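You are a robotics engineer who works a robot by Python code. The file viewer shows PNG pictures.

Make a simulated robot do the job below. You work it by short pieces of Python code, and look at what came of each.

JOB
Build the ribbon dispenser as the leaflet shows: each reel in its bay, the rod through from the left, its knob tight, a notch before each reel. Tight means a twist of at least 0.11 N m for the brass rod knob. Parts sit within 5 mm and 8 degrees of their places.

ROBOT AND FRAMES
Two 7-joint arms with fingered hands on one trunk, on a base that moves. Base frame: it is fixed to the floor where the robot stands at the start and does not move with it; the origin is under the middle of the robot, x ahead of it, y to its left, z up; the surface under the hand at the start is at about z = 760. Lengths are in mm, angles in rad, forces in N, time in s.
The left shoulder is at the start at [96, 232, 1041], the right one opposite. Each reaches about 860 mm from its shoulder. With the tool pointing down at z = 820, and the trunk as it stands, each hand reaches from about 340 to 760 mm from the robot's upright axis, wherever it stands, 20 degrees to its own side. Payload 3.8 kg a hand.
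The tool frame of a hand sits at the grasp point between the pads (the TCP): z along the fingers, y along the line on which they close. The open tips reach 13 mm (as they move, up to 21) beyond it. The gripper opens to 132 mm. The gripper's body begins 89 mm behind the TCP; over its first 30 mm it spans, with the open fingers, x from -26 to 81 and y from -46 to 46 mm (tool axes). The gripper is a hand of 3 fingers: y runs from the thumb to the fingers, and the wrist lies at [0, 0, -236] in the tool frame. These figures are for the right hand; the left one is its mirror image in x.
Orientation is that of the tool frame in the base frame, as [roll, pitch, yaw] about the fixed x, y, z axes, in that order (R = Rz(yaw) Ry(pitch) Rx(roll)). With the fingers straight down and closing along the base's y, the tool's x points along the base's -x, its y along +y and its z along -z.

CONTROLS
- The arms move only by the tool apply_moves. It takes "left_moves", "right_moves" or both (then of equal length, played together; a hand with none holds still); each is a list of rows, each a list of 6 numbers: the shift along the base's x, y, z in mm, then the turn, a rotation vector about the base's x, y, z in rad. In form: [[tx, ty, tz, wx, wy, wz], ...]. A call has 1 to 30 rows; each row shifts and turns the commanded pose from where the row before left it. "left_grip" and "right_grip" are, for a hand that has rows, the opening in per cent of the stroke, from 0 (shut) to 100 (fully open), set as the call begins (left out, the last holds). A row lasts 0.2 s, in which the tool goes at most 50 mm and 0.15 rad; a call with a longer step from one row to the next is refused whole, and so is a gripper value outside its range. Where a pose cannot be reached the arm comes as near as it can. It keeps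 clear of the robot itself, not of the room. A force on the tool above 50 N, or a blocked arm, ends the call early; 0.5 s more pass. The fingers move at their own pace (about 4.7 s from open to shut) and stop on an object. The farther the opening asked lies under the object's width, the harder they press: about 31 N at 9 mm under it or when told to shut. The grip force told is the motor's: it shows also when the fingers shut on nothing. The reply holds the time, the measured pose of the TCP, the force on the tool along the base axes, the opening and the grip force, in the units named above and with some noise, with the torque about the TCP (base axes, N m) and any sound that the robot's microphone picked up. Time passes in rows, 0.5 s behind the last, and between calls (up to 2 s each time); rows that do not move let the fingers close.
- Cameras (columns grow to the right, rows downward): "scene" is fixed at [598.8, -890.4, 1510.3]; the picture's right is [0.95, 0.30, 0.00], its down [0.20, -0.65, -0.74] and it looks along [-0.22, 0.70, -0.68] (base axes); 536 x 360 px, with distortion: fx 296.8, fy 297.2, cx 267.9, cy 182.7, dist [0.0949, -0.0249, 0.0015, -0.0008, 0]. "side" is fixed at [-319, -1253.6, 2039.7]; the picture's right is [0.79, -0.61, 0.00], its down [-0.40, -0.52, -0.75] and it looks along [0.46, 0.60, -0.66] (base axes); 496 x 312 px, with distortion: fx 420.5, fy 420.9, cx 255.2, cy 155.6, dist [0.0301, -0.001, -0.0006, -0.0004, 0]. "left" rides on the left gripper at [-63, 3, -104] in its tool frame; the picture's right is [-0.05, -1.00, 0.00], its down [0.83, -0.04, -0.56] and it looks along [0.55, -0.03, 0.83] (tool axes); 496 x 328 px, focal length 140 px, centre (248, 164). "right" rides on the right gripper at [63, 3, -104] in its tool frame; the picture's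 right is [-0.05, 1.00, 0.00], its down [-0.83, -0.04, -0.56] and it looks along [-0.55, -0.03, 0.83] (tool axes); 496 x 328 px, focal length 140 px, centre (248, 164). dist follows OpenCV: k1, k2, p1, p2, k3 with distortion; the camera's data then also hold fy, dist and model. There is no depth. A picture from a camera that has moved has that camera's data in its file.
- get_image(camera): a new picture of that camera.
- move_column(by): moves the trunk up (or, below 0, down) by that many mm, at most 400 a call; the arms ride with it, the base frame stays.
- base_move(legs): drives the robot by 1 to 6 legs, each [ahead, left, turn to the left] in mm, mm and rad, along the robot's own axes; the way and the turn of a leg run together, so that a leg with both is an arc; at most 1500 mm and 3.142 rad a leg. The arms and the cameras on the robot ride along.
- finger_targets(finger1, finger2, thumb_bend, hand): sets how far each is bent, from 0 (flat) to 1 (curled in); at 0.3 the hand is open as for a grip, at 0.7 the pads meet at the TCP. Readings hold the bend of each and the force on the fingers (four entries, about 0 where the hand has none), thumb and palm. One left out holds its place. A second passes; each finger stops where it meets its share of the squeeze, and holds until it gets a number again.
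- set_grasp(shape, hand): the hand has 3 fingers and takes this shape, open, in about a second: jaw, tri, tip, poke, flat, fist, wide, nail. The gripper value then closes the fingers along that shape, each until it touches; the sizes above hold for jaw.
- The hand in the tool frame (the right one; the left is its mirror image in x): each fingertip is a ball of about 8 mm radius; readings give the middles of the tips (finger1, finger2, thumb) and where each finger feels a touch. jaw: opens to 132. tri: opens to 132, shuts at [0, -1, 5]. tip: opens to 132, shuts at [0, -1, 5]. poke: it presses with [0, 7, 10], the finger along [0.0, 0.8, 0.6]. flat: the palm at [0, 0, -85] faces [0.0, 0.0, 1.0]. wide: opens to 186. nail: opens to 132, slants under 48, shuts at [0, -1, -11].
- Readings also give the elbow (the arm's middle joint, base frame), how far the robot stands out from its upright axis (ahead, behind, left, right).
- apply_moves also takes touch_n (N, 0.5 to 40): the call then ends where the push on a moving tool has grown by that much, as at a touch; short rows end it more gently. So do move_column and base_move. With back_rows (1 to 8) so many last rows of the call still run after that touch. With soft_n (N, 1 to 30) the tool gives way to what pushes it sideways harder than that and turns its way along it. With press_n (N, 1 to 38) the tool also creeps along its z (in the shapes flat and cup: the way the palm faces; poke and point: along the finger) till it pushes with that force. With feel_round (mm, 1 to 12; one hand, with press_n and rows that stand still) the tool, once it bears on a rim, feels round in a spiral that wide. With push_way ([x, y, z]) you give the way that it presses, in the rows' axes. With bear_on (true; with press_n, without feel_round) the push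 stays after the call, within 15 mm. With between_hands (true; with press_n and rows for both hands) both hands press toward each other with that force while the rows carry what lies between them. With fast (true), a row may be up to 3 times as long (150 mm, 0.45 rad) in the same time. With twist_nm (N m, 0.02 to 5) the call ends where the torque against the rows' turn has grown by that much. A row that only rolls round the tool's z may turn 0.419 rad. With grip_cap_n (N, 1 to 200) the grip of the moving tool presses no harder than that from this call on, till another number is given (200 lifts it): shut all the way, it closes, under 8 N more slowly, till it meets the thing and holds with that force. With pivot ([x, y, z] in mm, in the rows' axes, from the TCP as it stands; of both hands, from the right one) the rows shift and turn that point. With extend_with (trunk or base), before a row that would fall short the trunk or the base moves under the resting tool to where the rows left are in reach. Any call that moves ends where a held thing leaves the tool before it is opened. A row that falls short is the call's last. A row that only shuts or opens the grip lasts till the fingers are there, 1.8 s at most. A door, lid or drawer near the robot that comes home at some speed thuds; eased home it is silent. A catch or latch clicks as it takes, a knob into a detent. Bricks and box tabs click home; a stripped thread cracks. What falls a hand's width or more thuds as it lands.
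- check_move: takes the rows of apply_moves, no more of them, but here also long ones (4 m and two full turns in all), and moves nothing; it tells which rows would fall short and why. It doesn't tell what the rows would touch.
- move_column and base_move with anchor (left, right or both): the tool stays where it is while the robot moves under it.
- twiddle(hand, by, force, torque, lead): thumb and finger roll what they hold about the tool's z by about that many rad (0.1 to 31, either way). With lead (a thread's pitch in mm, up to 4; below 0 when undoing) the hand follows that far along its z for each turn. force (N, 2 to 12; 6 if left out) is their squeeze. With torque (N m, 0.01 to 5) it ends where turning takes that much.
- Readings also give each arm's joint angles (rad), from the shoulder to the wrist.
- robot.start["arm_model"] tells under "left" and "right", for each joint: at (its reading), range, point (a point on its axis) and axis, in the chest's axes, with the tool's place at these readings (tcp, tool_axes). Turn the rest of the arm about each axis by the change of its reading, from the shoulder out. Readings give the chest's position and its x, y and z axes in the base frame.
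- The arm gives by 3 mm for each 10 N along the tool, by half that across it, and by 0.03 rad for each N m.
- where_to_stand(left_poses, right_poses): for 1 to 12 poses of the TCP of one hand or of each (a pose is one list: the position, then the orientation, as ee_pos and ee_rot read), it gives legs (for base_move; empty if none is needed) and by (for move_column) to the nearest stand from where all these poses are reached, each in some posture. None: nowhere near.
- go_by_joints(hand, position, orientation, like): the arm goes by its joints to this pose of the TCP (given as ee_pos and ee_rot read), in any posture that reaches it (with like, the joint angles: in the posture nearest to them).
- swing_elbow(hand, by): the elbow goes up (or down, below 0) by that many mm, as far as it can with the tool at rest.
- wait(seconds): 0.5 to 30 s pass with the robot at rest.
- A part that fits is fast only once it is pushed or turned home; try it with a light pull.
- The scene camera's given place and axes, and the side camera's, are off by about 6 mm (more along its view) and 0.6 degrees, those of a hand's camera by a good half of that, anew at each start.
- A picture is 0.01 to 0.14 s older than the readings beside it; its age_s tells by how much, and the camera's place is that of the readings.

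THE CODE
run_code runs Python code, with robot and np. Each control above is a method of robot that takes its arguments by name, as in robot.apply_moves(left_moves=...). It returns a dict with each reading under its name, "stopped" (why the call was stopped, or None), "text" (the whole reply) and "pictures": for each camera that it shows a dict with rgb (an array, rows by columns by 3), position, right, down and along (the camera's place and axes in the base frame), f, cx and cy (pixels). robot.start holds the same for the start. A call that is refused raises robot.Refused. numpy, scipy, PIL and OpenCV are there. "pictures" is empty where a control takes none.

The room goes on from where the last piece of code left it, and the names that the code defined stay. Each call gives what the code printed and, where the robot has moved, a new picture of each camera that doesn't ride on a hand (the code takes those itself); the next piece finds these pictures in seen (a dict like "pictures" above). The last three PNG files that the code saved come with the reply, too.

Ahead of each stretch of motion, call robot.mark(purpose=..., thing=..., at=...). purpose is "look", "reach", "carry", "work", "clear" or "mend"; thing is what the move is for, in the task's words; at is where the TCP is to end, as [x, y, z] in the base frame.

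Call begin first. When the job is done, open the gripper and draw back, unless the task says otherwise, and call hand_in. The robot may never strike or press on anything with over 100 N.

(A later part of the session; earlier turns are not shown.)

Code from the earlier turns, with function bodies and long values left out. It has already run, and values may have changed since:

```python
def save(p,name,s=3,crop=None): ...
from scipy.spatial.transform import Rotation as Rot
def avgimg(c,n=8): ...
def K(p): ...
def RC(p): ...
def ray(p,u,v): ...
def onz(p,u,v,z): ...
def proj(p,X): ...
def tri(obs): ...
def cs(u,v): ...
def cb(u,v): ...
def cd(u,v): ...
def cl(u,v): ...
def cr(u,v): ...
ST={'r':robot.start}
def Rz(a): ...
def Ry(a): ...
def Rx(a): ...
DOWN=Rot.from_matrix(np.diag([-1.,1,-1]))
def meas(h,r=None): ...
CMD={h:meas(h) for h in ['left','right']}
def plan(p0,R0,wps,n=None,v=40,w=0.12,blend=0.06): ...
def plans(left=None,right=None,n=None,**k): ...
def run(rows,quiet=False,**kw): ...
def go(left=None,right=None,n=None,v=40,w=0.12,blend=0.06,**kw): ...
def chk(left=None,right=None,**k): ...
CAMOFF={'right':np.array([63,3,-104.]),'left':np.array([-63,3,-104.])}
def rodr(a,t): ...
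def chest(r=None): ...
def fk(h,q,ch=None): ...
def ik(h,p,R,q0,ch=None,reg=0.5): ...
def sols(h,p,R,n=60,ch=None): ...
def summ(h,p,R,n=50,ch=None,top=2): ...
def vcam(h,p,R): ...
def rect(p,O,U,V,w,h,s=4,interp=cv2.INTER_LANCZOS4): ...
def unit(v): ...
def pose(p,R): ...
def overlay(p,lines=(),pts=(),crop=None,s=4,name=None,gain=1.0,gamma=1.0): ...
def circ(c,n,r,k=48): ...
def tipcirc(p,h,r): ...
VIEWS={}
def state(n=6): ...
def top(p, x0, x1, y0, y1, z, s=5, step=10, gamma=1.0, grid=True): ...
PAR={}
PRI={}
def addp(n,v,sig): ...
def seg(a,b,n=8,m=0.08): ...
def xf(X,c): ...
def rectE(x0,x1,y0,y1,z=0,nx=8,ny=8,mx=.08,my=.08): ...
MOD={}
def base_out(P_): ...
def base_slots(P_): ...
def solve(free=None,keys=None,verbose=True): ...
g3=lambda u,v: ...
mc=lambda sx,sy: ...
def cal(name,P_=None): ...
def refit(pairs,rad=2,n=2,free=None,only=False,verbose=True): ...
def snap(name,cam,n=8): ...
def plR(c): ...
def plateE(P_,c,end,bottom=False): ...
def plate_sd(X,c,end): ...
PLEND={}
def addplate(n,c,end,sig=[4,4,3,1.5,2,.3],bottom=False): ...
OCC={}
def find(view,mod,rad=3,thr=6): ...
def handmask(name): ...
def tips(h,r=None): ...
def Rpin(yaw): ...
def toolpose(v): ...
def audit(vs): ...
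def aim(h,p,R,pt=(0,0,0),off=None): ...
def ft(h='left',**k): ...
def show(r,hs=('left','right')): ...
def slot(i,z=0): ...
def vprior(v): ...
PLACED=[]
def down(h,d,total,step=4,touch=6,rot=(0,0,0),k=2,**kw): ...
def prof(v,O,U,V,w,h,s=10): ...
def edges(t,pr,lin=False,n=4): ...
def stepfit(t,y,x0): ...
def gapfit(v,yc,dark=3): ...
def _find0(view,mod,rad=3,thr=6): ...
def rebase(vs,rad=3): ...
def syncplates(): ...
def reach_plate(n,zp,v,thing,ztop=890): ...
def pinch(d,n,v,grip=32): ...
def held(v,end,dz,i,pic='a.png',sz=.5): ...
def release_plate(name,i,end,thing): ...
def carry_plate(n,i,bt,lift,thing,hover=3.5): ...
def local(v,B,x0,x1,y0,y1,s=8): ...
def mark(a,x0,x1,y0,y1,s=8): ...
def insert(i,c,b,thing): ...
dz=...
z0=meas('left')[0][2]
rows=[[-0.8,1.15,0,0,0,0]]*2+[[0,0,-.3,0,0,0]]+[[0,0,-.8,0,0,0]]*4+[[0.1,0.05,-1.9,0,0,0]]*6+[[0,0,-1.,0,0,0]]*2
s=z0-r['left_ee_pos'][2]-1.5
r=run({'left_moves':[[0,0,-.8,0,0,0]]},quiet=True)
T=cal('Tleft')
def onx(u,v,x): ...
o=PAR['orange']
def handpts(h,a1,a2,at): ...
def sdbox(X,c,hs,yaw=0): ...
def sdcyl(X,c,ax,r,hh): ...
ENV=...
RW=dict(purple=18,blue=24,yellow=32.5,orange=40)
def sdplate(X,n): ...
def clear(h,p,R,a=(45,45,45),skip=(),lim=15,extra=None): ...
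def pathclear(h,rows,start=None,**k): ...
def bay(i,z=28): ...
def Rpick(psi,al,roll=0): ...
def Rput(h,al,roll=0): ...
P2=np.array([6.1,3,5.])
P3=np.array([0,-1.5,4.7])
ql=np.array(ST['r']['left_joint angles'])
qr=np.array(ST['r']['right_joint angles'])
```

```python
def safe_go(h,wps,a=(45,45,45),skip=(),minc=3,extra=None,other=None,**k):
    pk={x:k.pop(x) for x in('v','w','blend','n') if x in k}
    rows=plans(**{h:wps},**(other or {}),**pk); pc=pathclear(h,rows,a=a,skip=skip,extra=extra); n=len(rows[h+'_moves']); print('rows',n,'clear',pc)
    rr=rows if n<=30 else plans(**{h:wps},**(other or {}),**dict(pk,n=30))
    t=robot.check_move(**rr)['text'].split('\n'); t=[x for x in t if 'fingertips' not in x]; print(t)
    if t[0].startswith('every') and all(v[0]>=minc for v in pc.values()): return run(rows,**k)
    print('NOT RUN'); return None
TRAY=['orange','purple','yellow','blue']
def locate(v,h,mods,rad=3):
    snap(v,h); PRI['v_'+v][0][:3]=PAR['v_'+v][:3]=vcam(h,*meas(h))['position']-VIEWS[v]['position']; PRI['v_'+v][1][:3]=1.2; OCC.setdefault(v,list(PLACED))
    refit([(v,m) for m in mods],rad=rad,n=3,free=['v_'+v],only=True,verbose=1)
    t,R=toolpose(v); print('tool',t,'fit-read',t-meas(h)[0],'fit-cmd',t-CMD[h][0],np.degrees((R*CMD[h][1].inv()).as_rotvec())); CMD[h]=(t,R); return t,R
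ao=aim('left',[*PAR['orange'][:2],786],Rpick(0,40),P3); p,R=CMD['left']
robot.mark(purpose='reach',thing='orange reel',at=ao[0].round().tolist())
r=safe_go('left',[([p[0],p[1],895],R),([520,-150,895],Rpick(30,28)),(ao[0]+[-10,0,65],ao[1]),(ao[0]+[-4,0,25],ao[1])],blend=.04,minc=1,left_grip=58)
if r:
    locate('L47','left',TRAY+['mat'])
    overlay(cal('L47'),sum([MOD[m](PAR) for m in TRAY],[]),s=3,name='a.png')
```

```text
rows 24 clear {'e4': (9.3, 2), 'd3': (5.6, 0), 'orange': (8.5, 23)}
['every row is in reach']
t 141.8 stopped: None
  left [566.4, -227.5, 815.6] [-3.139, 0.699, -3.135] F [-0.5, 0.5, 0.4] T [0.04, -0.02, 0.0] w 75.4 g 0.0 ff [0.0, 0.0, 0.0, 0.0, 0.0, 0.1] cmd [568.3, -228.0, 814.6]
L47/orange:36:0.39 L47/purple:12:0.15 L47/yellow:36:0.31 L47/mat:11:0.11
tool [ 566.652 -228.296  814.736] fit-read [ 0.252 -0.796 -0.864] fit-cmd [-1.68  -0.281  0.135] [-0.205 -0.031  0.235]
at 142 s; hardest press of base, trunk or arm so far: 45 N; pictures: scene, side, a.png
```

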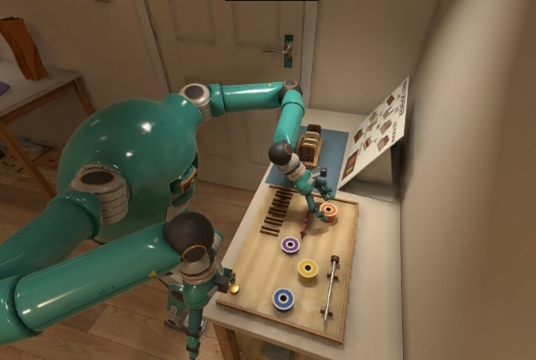

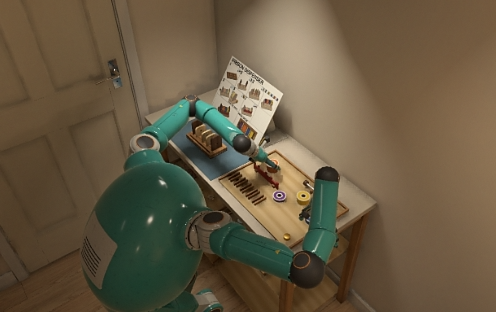

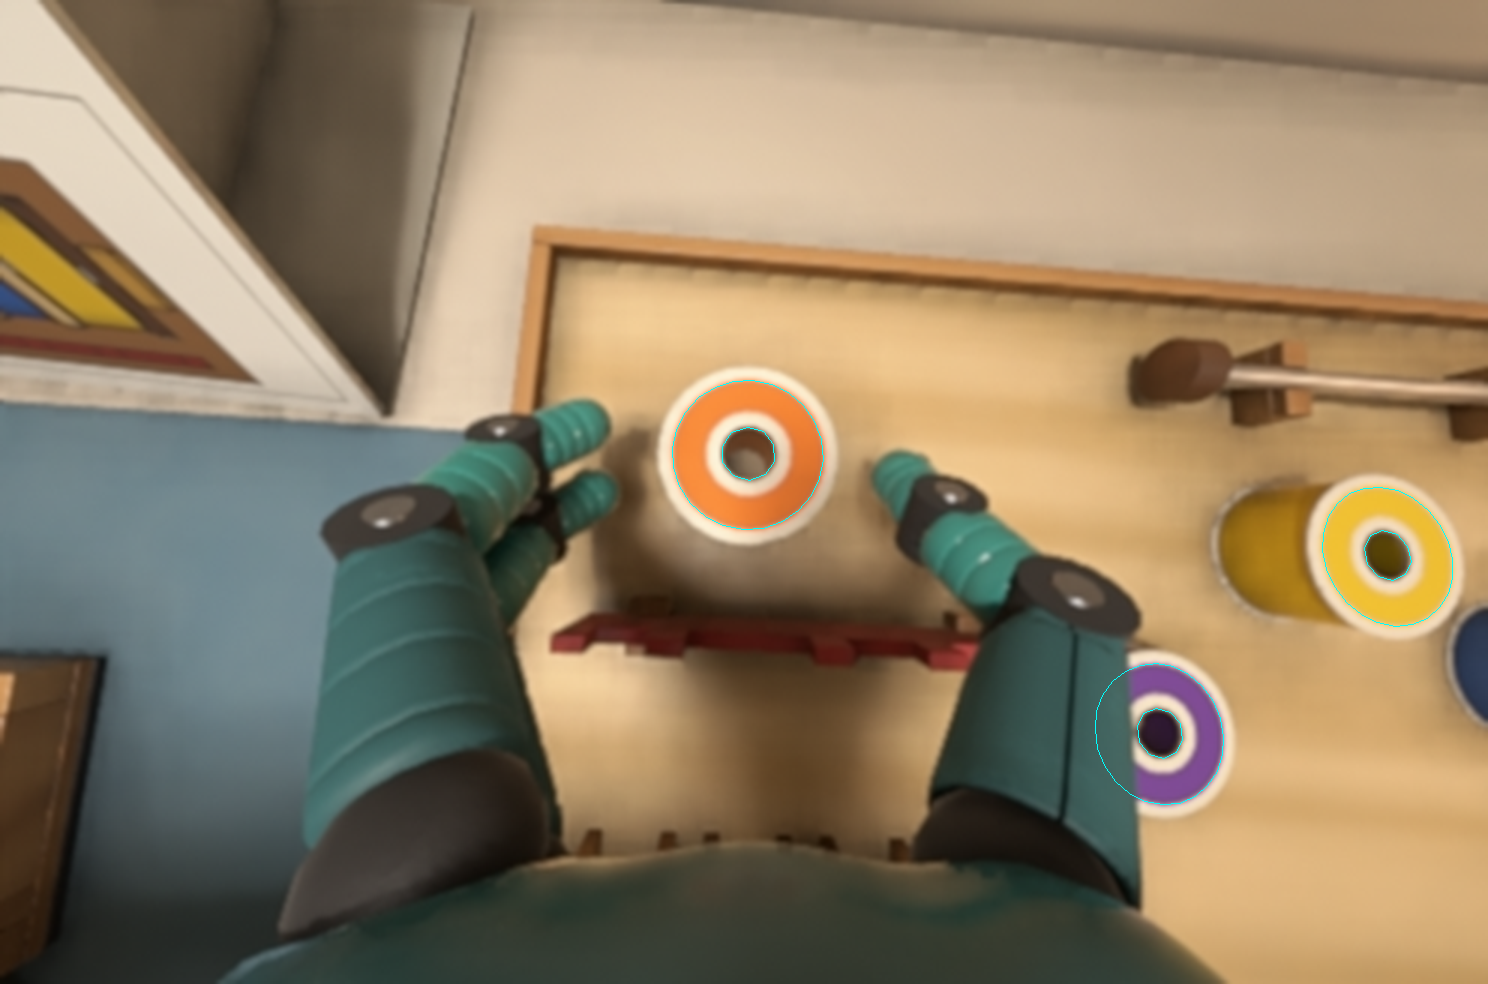

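```python
r=go(left=[ao],v=14)
r=run({'left_moves':[[0]*6]*3},left_grip=33); print(r['left_fingertips'])
snap('L48','left')
def reelfit(v,h,n,cT,aT,pic='a.png'):
    # pose of the held reel's visible face in the tool frame
    VIEWS['T'+v]=dict(vcam(h,[0,0,0],Rot.identity()),rgb=VIEWS[v]['rgb'],cam=h,r=VIEWS[v]['r']); addp('v_T'+v,[0]*6,[.1]*6)
    aT=unit(aT); e1=unit(np.cross(aT,[0,1,0])); e2=np.cross(aT,e1); k='r'+v
    addp(k,np.r_[cT,0,0],[3,3,3,.15,.06]); ax=lambda c:unit(aT+c[3]*e1+c[4]*e2)
    MOD[k]=lambda P_:[circ(P_[k][:3]+ax(P_[k])*RW[n]/2,ax(P_[k]),r_,m) for r_,m in((8.5,12),(12.6,14),(23.9,28))]
    refit([('T'+v,k)],rad=2.5,n=4,free=[k],only=True); c=PAR[k]
    overlay(cal('T'+v),MOD[k](PAR),crop=(150,70,350,260),s=5,name=pic,gamma=.6)
    return c[:3].copy(),ax(c)
t,R=CMD['left']; cT,aT=reelfit('L48','left','orange',R.inv().apply(PAR['orange']-[0,0,20]-t),R.inv().apply([0,0,1]))
ff=r['left_finger forces']
if min(ff[0],ff[1],ff[4])>2:
    a=aim('left',bay(1,28+62),Rput('left',40),cT)
    robot.mark(purpose='carry',thing='orange reel',at=(a[0]-[0,0,62]).round().tolist())
    r=safe_go('left',[(t+[0,0,60],R),(t+[-40,80,125],Rpick(30,15)),(a[0]+[0,-25,40],a[1]),a],a=(33,33,36),skip=['orange'],minc=1,blend=.04,v=35,w=.1)
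    if r:
        locate('L49','left',['base','mat','e0'])
        cT,aT=reelfit('L49','left','orange',cT,aT,'b.png'); t,R=CMD['left']; print('centre',t+R.apply(cT),'axis',R.apply(aT),'bay',bay(1))
```

```text
t 142.9 stopped: None
  left [574.4, -226.8, 790.7] [3.133, 0.696, 3.134] F [-1.3, -0.3, -0.7] T [0.04, -0.06, 0.03] w 75.4 g 0.0 ff [0.1, 0.1, 0.1, 0.1, 0.0, 0.0] cmd [572.3, -228.0, 789.6]
t 144.6 stopped: None
  left [574.4, -226.6, 790.8] [3.135, 0.696, 3.135] F [-0.3, 0.0, -1.4] T [0.02, 0.01, 0.0] w 48.9 g 20.7 ff [10.1, 10.4, 0.1, 0.0, 20.6, 0.0] cmd [572.3, -228.0, 789.6]
  > left_mean force: [-0.06, 0.07, 0.24]
  > left_touch: [[-10.1, 27.8, 2.5], [10.6, 27.3, 5.5], [-0.1, -26.6, 3.8]]
  > right_mean force: [0.0, 0.08, 0.03]
[[-11.2, 32.3, 4.9], [11.5, 32.9, 4.9], [0.7, -33.2, 4.2]]
TL48/rL48:48:0.25
rL48 [0.23, 0.96, 1.99, 0.02, -0.01] +- [0.26, 0.49, 0.57, 0.02, 0.03]
rows 32 clear {'table': (10.3, 0), 'tray': (4.3, 0), 'comb': (7.3, 0)}
['every row is in reach']
t 151.9 stopped: None
  left [451.5, 129.8, 873.9] [-3.132, -0.876, -1.555] F [0.8, 0.2, -0.1] T [0.02, 0.01, -0.01] w 49.3 g 20.1 ff [9.5, 9.2, 0.0, 0.0, 18.9, 0.0] cmd [450.6, 129.0, 874.5]
  > left_touch: [[-10.5, 26.7, 4.7], [10.5, 26.7, 5.5], [-0.4, -26.9, 3.7]]
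L49/base:8:0.40 L49/mat:50:0.10 L49/e0:51:0.18
tool [452.004 129.57  874.273] fit-read [ 0.504 -0.23   0.373] fit-cmd [ 1.362  0.616 -0.217] [-0.203 -0.434 -0.244]
TL49/rL49:45:0.20
rL49 [0.22, 0.64, 1.92, -0.01, 0.0] +- [0.26, 0.5, 0.64, 0.03, 0.03]
centre [451.414 127.938 873.212] axis [-0.032  0.999  0.003] bay [449.735 127.251 811.387]
at 152 s; hardest press of base, trunk or arm so far: 45 N; pictures: scene, side, a.png, b.png
```

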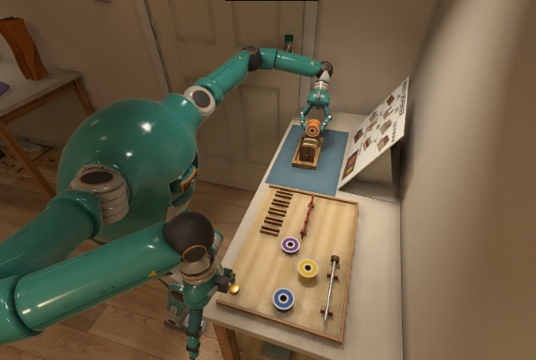

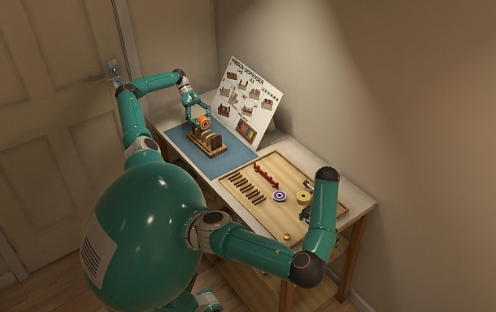

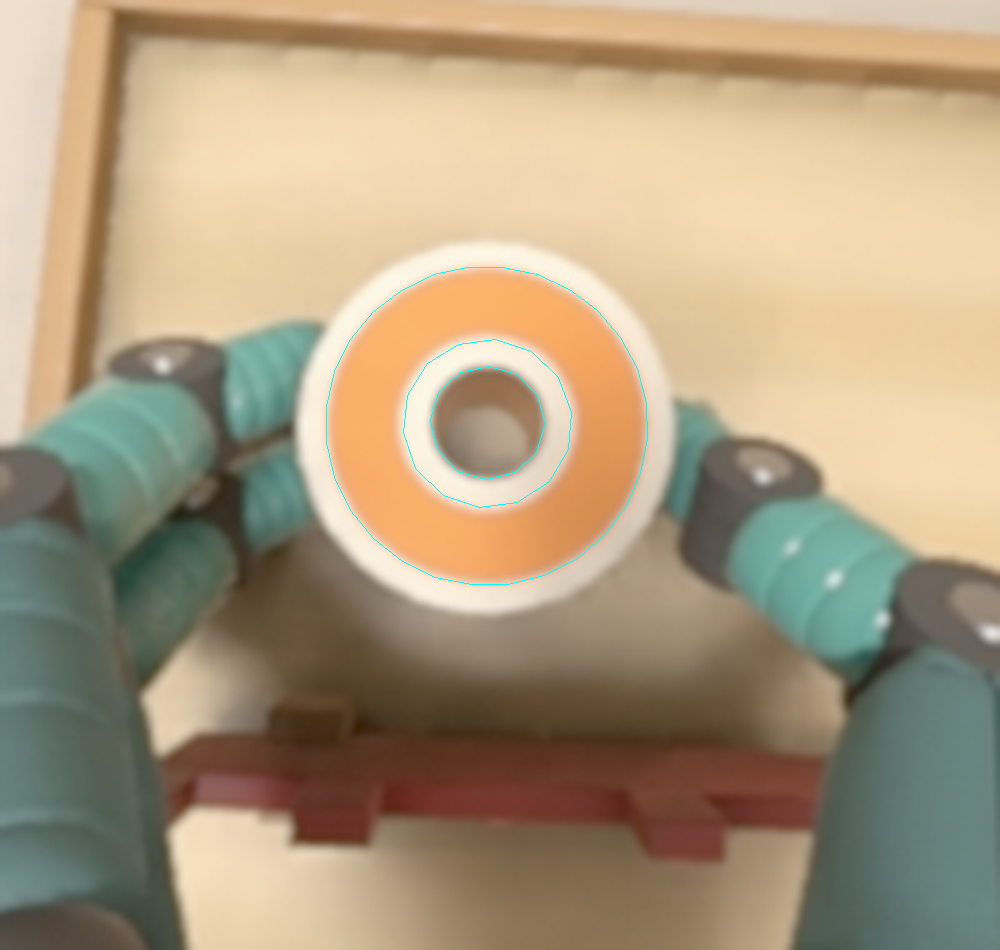

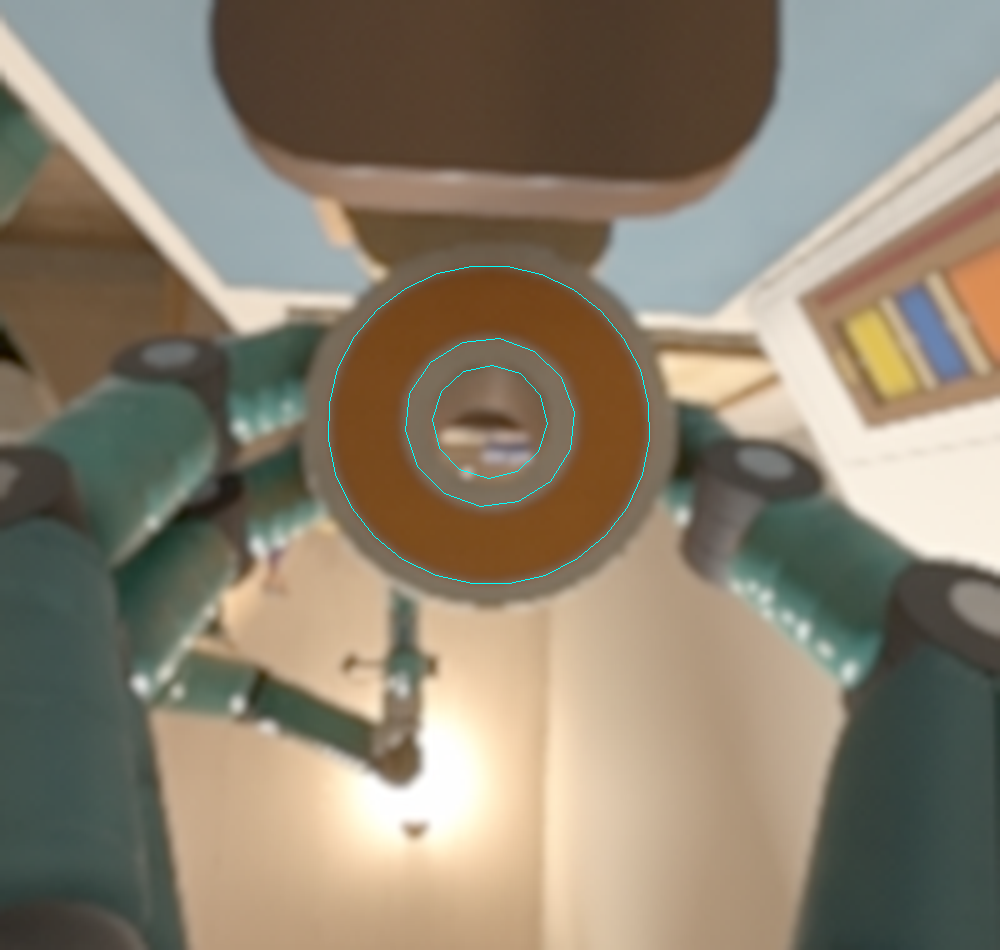

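```python
def lower_reel(h,d,H):
    z0=meas(h)[0][2]; n=int(np.ceil((H-12)/5))
    rows=[[d[0]/2,d[1]/2,-3,0,0,0]]*2+[[0,0,-(H-12)/n,0,0,0]]*n+[[0,0,-2.5,0,0,0]]+[[0,0,-1.5,0,0,0]]*5
    r=run({h+'_moves':[list(map(float,x)) for x in rows]},touch_n=3.5); print('went down',z0-r[h+'_ee_pos'][2],'of',H); return z0-r[h+'_ee_pos'][2]
s=lower_reel('left',[-1.6,0],61.8)
snap('L50','left'); save(overlay(cal('L50'),gamma=.6,s=2.5),'a.png',1); save(snap('S50','scene'),'b.png',12,(275,100,345,180))
```

```text
t 155.9 stopped: stopped in row 17 (left hand): the force on the tool changed by as much as was asked; the commanded pose now lies on the row's line, as far along as the tool got
  left [449.7, 130.1, 812.8] [-3.132, -0.878, -1.555] F [-0.7, 0.4, 0.3] T [-0.03, -0.01, -0.01] w 49.3 g 20.1 ff [9.5, 9.6, 0.0, 0.0, 18.9, 0.0] cmd [449.7, 130.1, 812.8]
  > left_touch: [[-10.0, 26.7, 3.9], [10.9, 27.6, 6.3], [-0.7, -28.0, 4.1]]
went down 61.10000000000002 of 61.8
at 156 s; hardest press of base, trunk or arm so far: 45 N; pictures: scene, side, a.png, b.png
```

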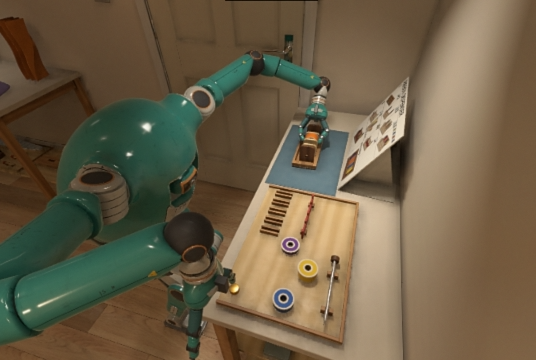

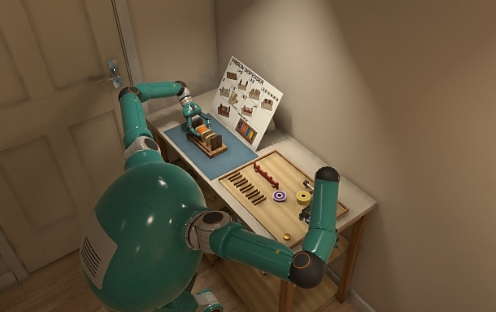

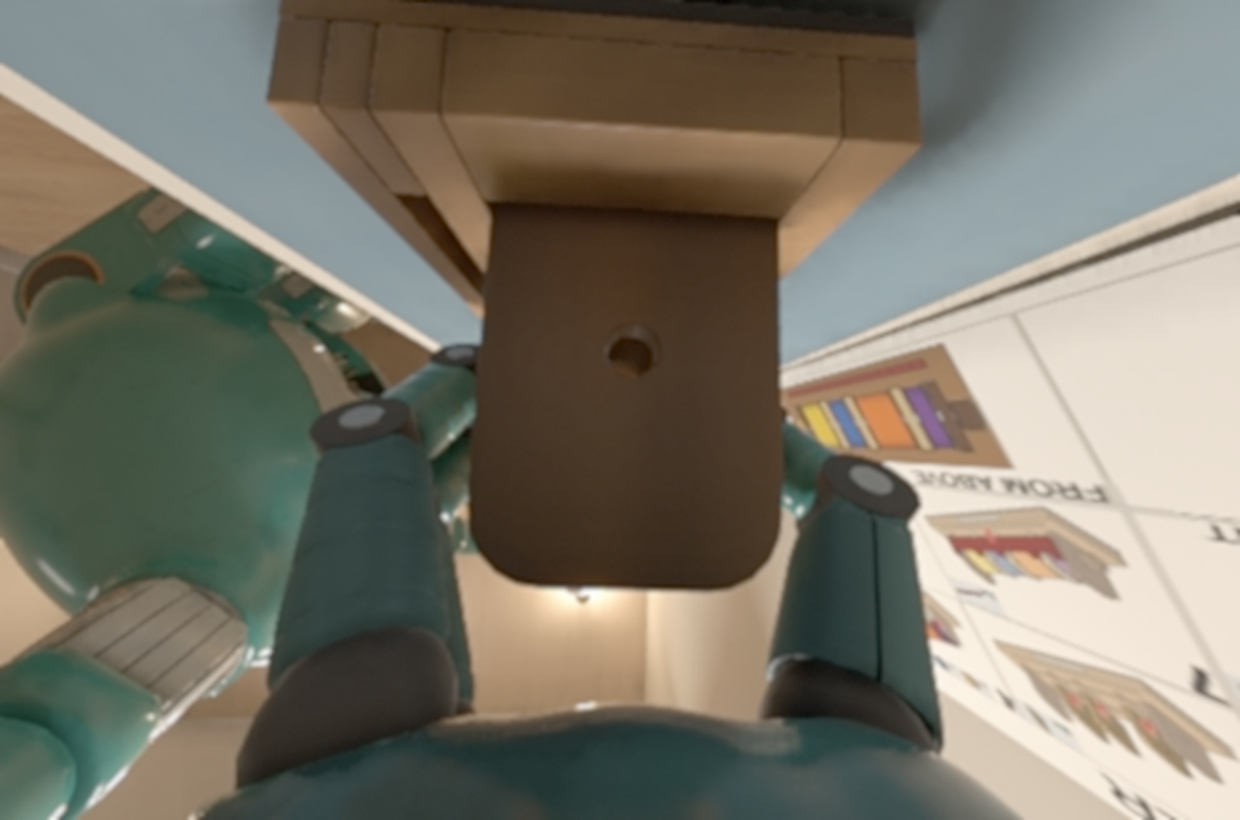

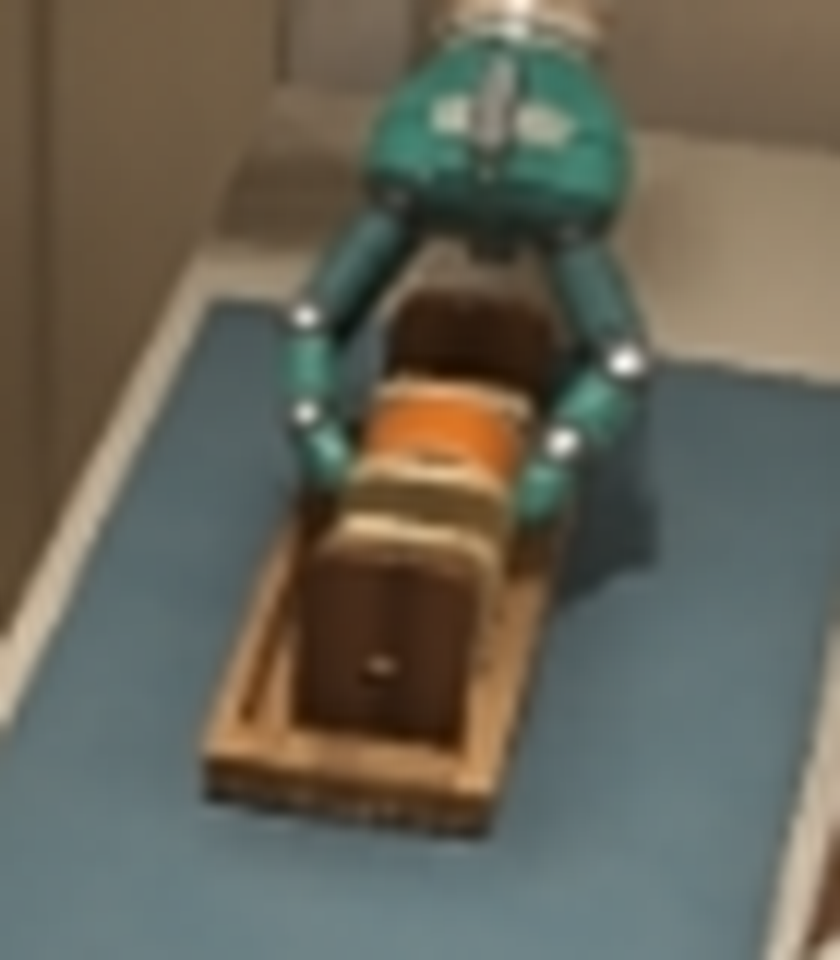

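```python
def release_reel(h,n,i):
    robot.mark(purpose='clear',thing=n+' reel',at=CMD[h][0].round().tolist())
    run({h+'_moves':[[0]*6]},quiet=True,**{h+'_grip':58})
    TRAY.remove(n); ENV[n]=lambda X:sdcyl(X,bay(i),Rz(PAR['base'][3]).apply([0,1,0]),28,RW[n]/2)
release_reel('left','orange',1)
locate('L51','left',['base','mat','e0'])
P2=np.array([6.1,3,4.7]); AL=52
ap=aim('left',[*PAR['purple'][:2],777.3],Rpick(15,AL,10),P2); p,R=CMD['left']; print(clear('left',*ap))
robot.mark(purpose='reach',thing='purple reel',at=ap[0].round().tolist())
r=safe_go('left',[([p[0],p[1],895],R),([480,-200,895],Rpick(40,20)),(ap[0]+[-5,0,70],ap[1]),(ap[0]+[-2,0,22],ap[1])],blend=.04,minc=1,left_grip=58)
if r:
    locate('L52','left',TRAY+['mat'])
    overlay(cal('L52'),sum([MOD[m](PAR) for m in TRAY],[]),s=3,name='a.png')
```

```text
L51/base:24:0.21 L51/mat:26:0.15 L51/e0:30:0.29
tool [449.464 129.677 813.001] fit-read [-0.236 -0.423  0.501] fit-cmd [-0.236 -0.423  0.201] [ 0.084 -0.096  0.014]
{'table': 6.9, 'tray': 0.9, 'rack': 12.4, 'comb': 10.4, 'purple': 6.4}
rows 28 clear {'board': (10.6, 0), 'orange': (8.8, 0), 'e0': (4.3, 0), 'd1': (12.8, 0), 'd2': (12.6, 0), 'purple': (13.3, 27)}
['every row is in reach']
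t 163.0 stopped: None
  left [487.8, -383.4, 806.8] [2.927, 0.892, 3.133] F [-1.0, 0.3, -0.7] T [-0.01, -0.02, 0.02] w 75.5 g 0.0 ff [0.0, 0.0, 0.1, 0.1, 0.0, 0.0] cmd [486.6, -384.3, 806.5]
L52/purple:36:0.20 L52/yellow:36:0.25 L52/blue:36:0.20 L52/mat:34:0.15
tool [ 487.398 -384.172  806.325] fit-read [-0.402 -0.772 -0.475] fit-cmd [ 0.84   0.085 -0.192] [-0.427 -0.225  0.136]
at 163 s; hardest press of base, trunk or arm so far: 45 N; pictures: scene, side, a.png
```

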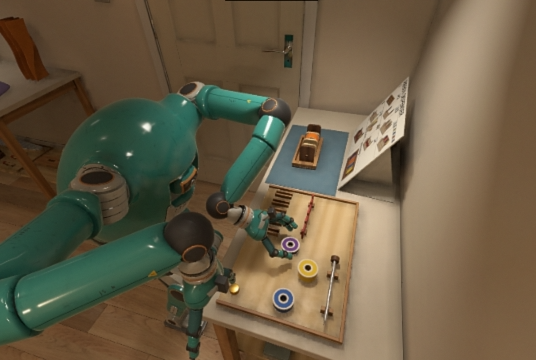

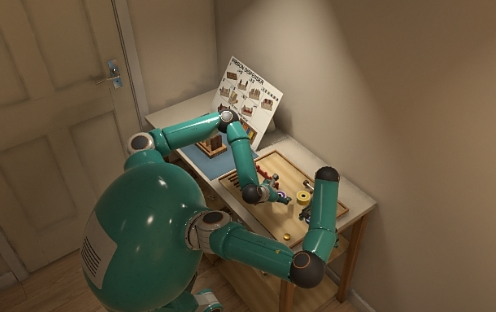

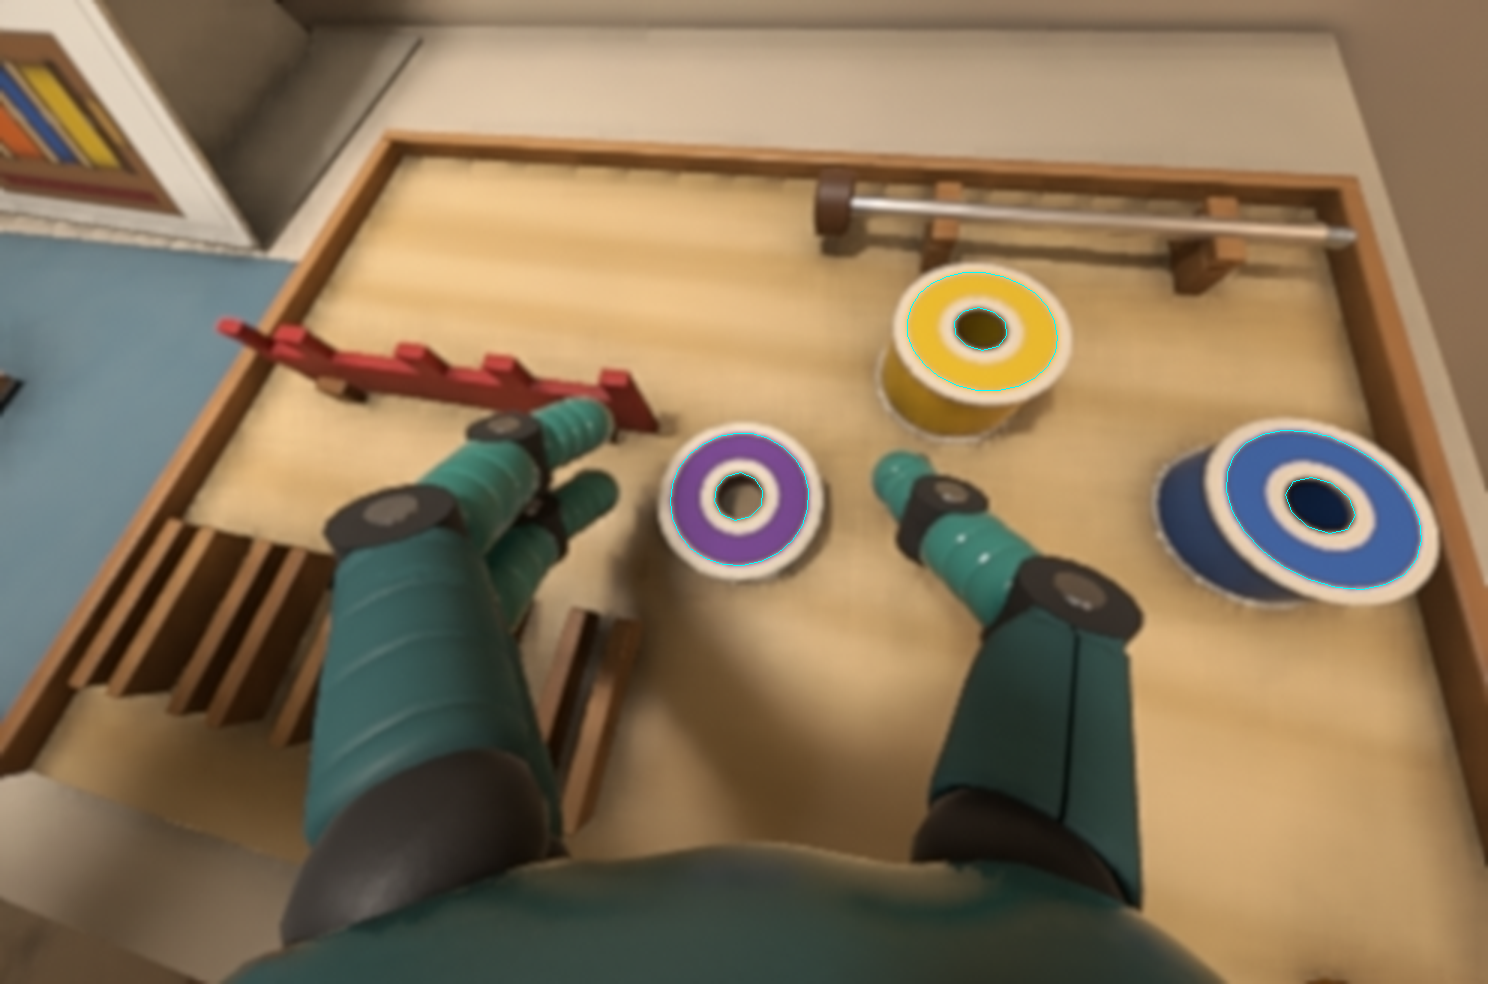

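```python
r=go(left=[ap],v=12)
t,R=locate('L53','left',TRAY+['mat']); d=np.r_[PAR['purple'][:2],777]-(t+R.apply(P2)); print('off',d)
d[2]=np.clip(d[2],-1,3)
r=run({'left_moves':[list(map(float,np.r_[d,0,0,0]))]+[[0]*6]*7},left_grip=29); print(r['left_fingertips'],tips('left'))
r=ft(finger1=0.43)
t,R=locate('L54','left',['yellow','blue','mat'])
def reelfit(v,h,n,cT,aT,pic='a.png',sig=3):
    VIEWS['T'+v]=dict(vcam(h,[0,0,0],Rot.identity()),rgb=VIEWS[v]['rgb'],cam=h,r=VIEWS[v]['r']); addp('v_T'+v,[0]*6,[.1]*6)
    aT=unit(aT); e1=unit(np.cross(aT,[0,1,0])); e2=np.cross(aT,e1); k='r'+v
    addp(k,np.r_[cT,0,0],[sig]*3+[.15,.06]); ax=lambda c:unit(aT+c[3]*e1+c[4]*e2)
    MOD[k]=lambda P_:[circ(P_[k][:3]+ax(P_[k])*RW[n]/2,ax(P_[k]),r_,m) for r_,m in((8.6,12),(12.7,14),(24.1,28))]
    refit([('T'+v,k)],rad=2.5,n=4,free=[k],only=True); c=PAR[k]; print('shift',c[:3]-cT,'axial',(c[:3]-cT)@aT)
    overlay(cal('T'+v),MOD[k](PAR),crop=(150,70,350,260),s=4,name=pic,gamma=.6)
    return c[:3].copy(),ax(c)
cT0,aT0=R.inv().apply(PAR['purple']-[0,0,9]-t),R.inv().apply([0,0,1])
cT,aT=reelfit('L54','left','purple',cT0,aT0)
```

```text
t 163.9 stopped: None
  left [487.9, -383.7, 787.5] [2.922, 0.893, 3.128] F [1.4, 0.8, 5.2] T [-0.17, -0.05, 0.01] w 75.4 g 0.1 ff [0.0, 0.1, 0.0, 0.0, 4.1, 0.0] cmd [488.6, -384.3, 784.5]
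  > left_touch: [-, -, [4.8, -53.3, 13.4]]
L53/purple:36:0.33 L53/yellow:36:0.32 L53/blue:27:0.41 L53/mat:26:0.67
tool [ 488.91  -384.297  786.455] fit-read [ 1.01  -0.597 -1.045] fit-cmd [ 0.352 -0.04   1.938] [-0.323 -0.33   0.059]
off [-0.389  0.081 -2.211]
t 166.0 stopped: None
  left [488.1, -383.2, 785.3] [2.915, 0.889, 3.124] F [-1.0, 0.8, 4.5] T [-0.06, -0.02, 0.01] w 42.4 g 14.7 ff [0.0, 12.4, 0.1, 0.0, 16.1, 0.0] cmd [488.5, -384.2, 785.5]
  > left_mean force: [-0.04, -0.41, 3.64]
  > left_touch: [-, [10.8, 31.9, 5.3], [1.5, -24.4, 6.2]]
  > right_mean force: [-0.09, 0.31, 0.11]
[[-11.3, 17.7, 2.9], [12.6, 37.8, 5.7], [0.4, -27.2, 2.4]] [[ 494.642 -365.413  794.799]
 [ 478.551 -344.912  777.368]
 [ 493.951 -409.272  779.665]]
t 166.9 stopped: None
  left [488.0, -383.1, 785.4] [2.915, 0.889, 3.124] F [-1.6, 0.7, 4.6] T [-0.06, -0.03, 0.03] w 66.8 g 15.0 ff [0.1, 13.3, 0.0, 0.0, 16.8, 0.1] cmd [488.5, -384.2, 785.5]
  > left_mean force: [-0.99, 2.05, 4.63]
  > left_touch: [-, [11.3, 31.9, 4.7], [1.7, -26.1, 5.9]]
  > right_mean force: [0.31, 0.02, -0.19]
[[-11.7, 52.1, 4.7], [12.6, 37.8, 5.7], [0.3, -29.6, 3.1]] [0.43, 0.52, 0.57]
L54/yellow:36:0.29 L54/blue:23:0.25 L54/mat:21:0.16
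tool [ 487.434 -383.475  785.132] fit-read [-0.566 -0.375 -0.268] fit-cmd [-1.086  0.74  -0.322] [0.469 0.34  0.249]
TL54/rL54:54:0.20
rL54 [7.54, 4.26, 6.99, 0.0, -0.01] +- [0.32, 0.16, 0.66, 0.02, 0.02]
shift [0.693 2.483 0.409] axial -0.4438013908343819
at 167 s; hardest press of base, trunk or arm so far: 45 N; pictures: scene, side, a.png
```

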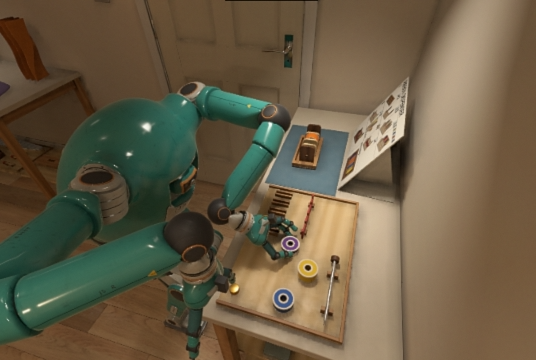

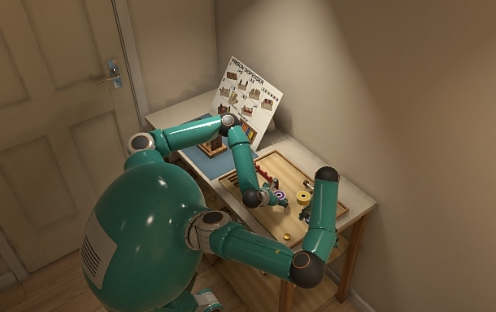

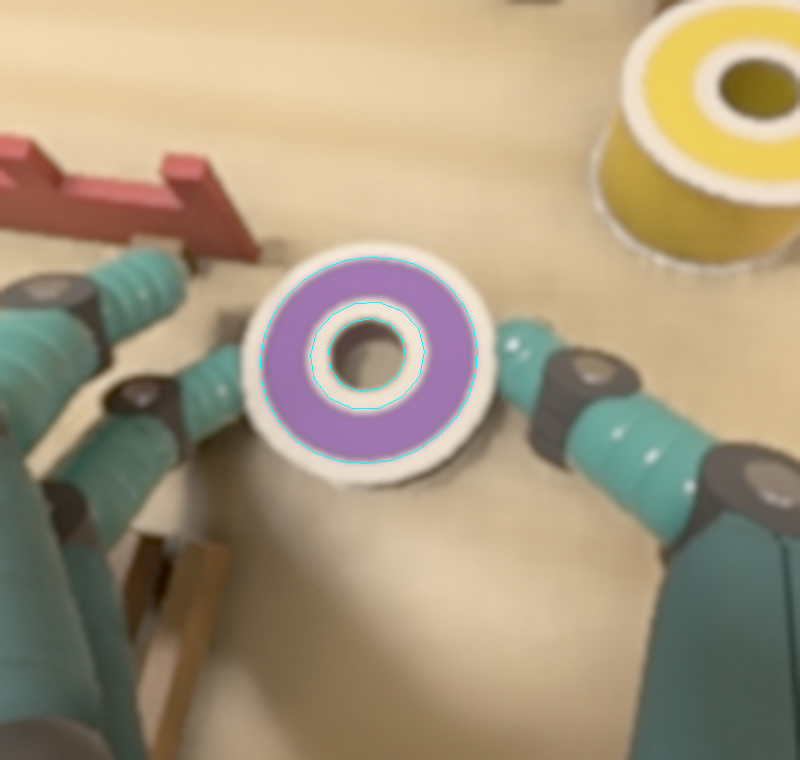

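```python
a=aim('left',bay(0,28+78),Rput('left',AL,10),cT)
robot.mark(purpose='carry',thing='purple reel',at=(a[0]-[0,0,78]).round().tolist())
r=safe_go('left',[(t+[0,0,70],R),(t+[-10,170,135],Rpick(40,20)),(a[0]+[0,-25,25],a[1]),a],a=(52,38,30),skip=['purple','tray'],minc=1,blend=.04,v=38,w=.11)
if r:
    locate('L55','left',['base','mat','e0'])
    cT1,aT1=reelfit('L55','left','purple',cT,aT,'b.png'); t,R=CMD['left']; print('centre',t+R.apply(cT1),'axis',R.apply(aT1),'bay',bay(0)); print(tips('left'))
    overlay(cal('L55'),sum([MOD[m](PAR) for m in ['base','e0','d1']],[]),crop=(130,0,370,230),s=5,gamma=.6,name='a.png')
```

```text
rows 27 clear {'table': (10.7, 0), 'rack': (13.5, 0), 'comb': (12.9, 0)}
['every row is in reach']
t 172.8 stopped: None
  left [453.8, 176.5, 889.3] [-3.0, -0.652, -1.774] F [0.0, 0.1, -0.1] T [0.02, -0.02, -0.01] w 68.5 g 12.2 ff [0.0, 12.3, 0.0, 0.0, 12.2, 0.1] cmd [453.8, 176.9, 890.8]
  > left_touch: [-, [10.9, 30.3, 6.6], [1.1, -23.6, 3.6]]
L55/base:44:0.13 L55/mat:43:0.07 L55/e0:53:0.31
tool [454.215 175.92  888.863] fit-read [ 0.415 -0.58  -0.437] fit-cmd [ 0.406 -0.99  -1.912] [-0.167 -0.409 -0.317]
TL55/rL55:53:0.29
rL55 [5.3, 3.58, 8.55, 0.32, 0.1] +- [0.36, 0.28, 0.41, 0.04, 0.04]
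shift [-2.246 -0.678  1.565] axial 0.6720178381163445
centre [450.005 166.924 884.948] axis [0.03  0.951 0.306] bay [448.584 167.185 811.387]
[[404.339 188.749 872.658]
 [417.035 168.163 887.671]
 [483.386 170.891 889.76 ]]
at 173 s; hardest press of base, trunk or arm so far: 45 N; pictures: scene, side, b.png, a.png
```

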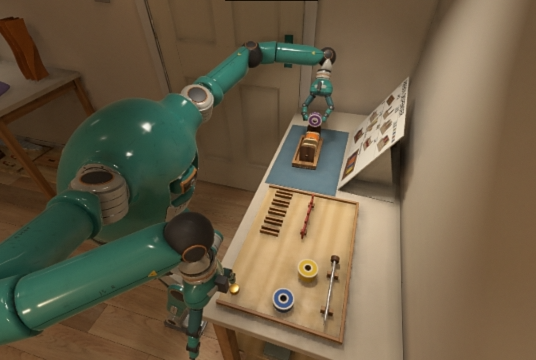

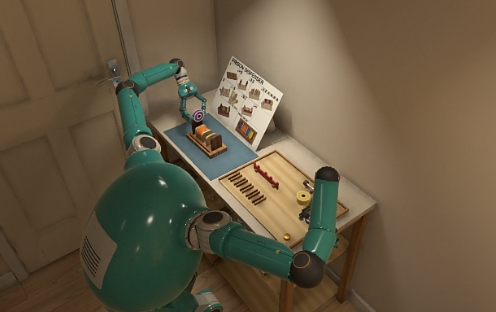

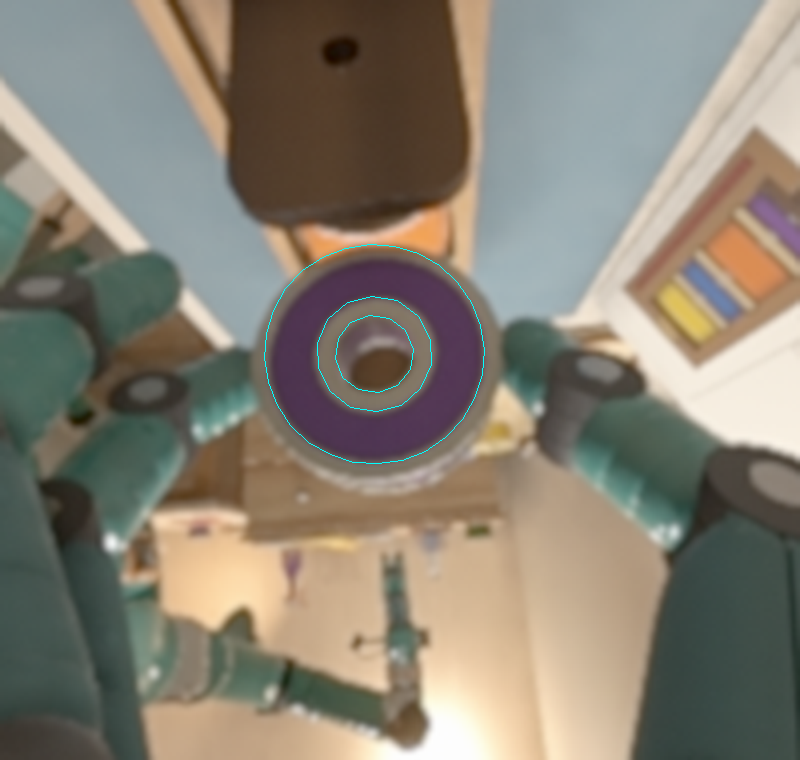

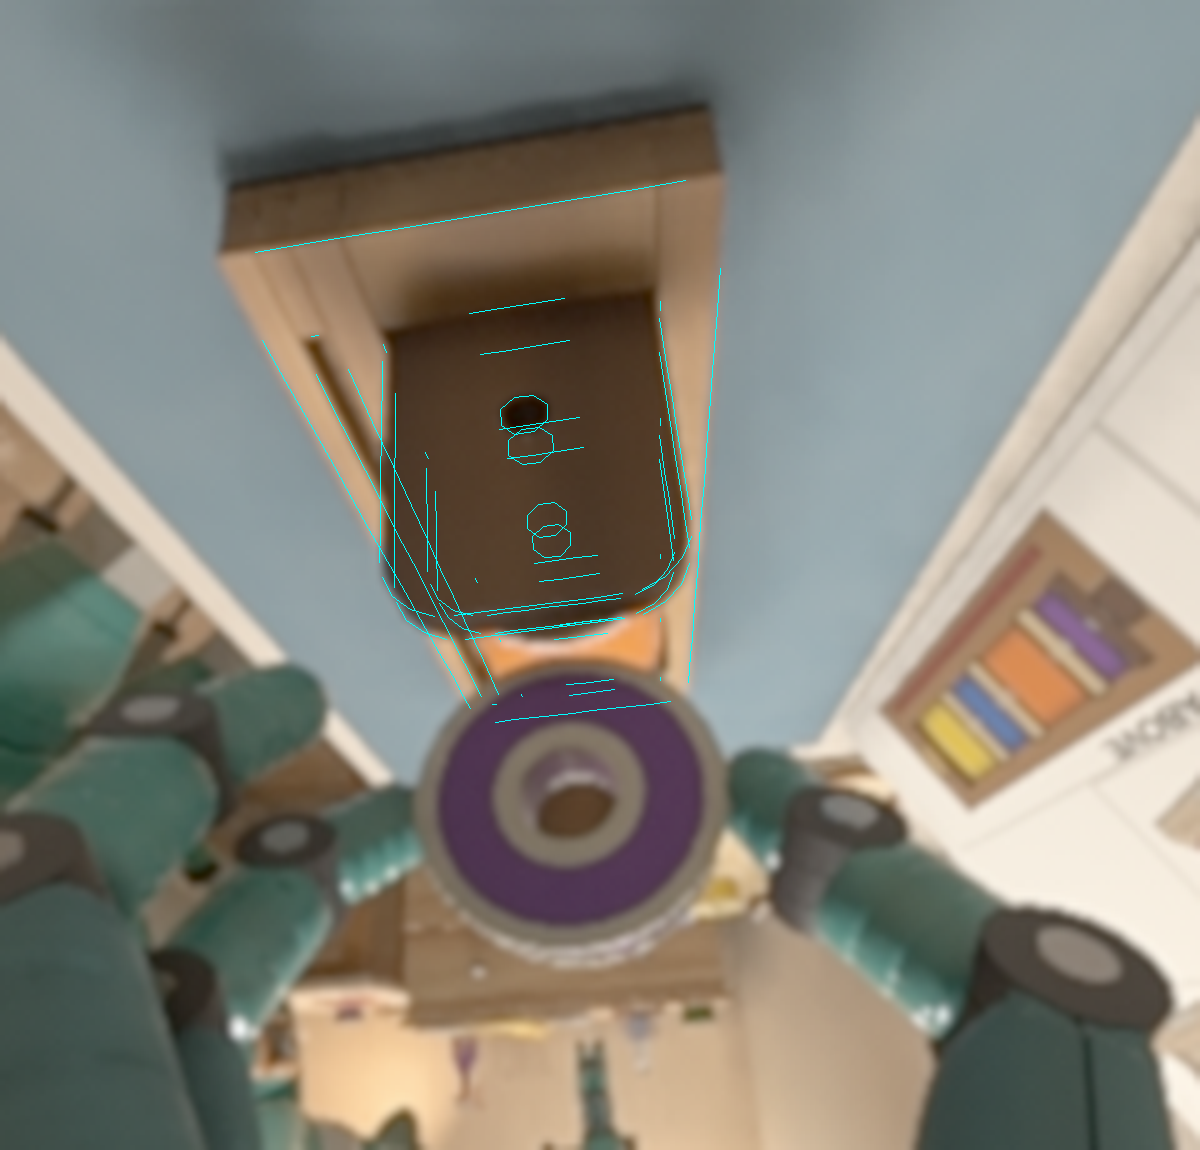

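```python
def reelfit2(v,h,n,cT,aT,pic='a.png',rad=1.5,far=True):
    VIEWS['T'+v]=dict(vcam(h,[0,0,0],Rot.identity()),rgb=VIEWS[v]['rgb'],cam=h,r=VIEWS[v]['r']); addp('v_T'+v,[0]*6,[.1]*6)
    aT=unit(aT); e1=unit(np.cross(aT,[0,1,0])); e2=np.cross(aT,e1); k='r'+v
    addp(k,np.r_[cT,0,0],[1.5]*3+[.15,.06]); ax=lambda c:unit(aT+c[3]*e1+c[4]*e2)
    w=CAMOFF[h]-cT
    def arc(c,a,r_,sg,half,m):
        u=unit(w-a*(w@a))*sg; q=np.cross(a,u); t=np.radians(np.linspace(-half,half,m))[:,None]; return c+r_*(np.cos(t)*u+np.sin(t)*q)
    def M(P_):
        c=P_[k][:3];a=ax(P_[k]); E=[circ(c+a*RW[n]/2,a,r_,m) for r_,m in((12.7,14),(24.1,28),(28,28))]
        return E+([arc(c-a*RW[n]/2,a,28,1,45,10),arc(c-a*RW[n]/2,a,8.6,-1,50,6)] if far else [])
    MOD[k]=M
    for it in range(4):
        find('T'+v,k,rad,3); solve(free=[k],keys=[('T'+v,k)],verbose=it==3)
    c=PAR[k]; print('shift',c[:3]-cT,'axial',(c[:3]-cT)@aT)
    u=proj(cal('T'+v),cT)[0].astype(int); cr_=(u[0]-48,u[1]-48,u[0]+48,u[1]+48)
    save(np.hstack([overlay(cal('T'+v),E,crop=cr_,s=8,gamma=.55) for E in(MOD[k](PAR),[])]),pic,1)
    return c[:3].copy(),ax(c)
reelfit2('L54','left','purple',cT,aT,'a.png')
cT1,aT1=reelfit2('L55','left','purple',cT+[0,-1.8,0],aT,'b.png'); print('centre',t+R.apply(cT1),'axis',R.apply(aT1),'bay',bay(0))
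```

```text
TL54/rL54:80:0.20
rL54 [7.96, 4.24, 7.82, 0.02, 0.0] +- [0.2, 0.1, 0.31, 0.01, 0.01]
shift [ 0.42  -0.017  0.833] axial -0.8403203546504802
TL55/rL55:79:0.30
rL55 [7.33, 2.49, 6.92, -0.02, 0.0] +- [0.21, 0.1, 0.32, 0.01, 0.01]
shift [-0.215  0.035 -0.064] axial 0.2106513298183249
centre [450.721 166.226 887.587] axis [-0.029  0.999 -0.021] bay [448.584 167.185 811.387]
at 173 s; hardest press of base, trunk or arm so far: 45 N; pictures: a.png, b.png
```

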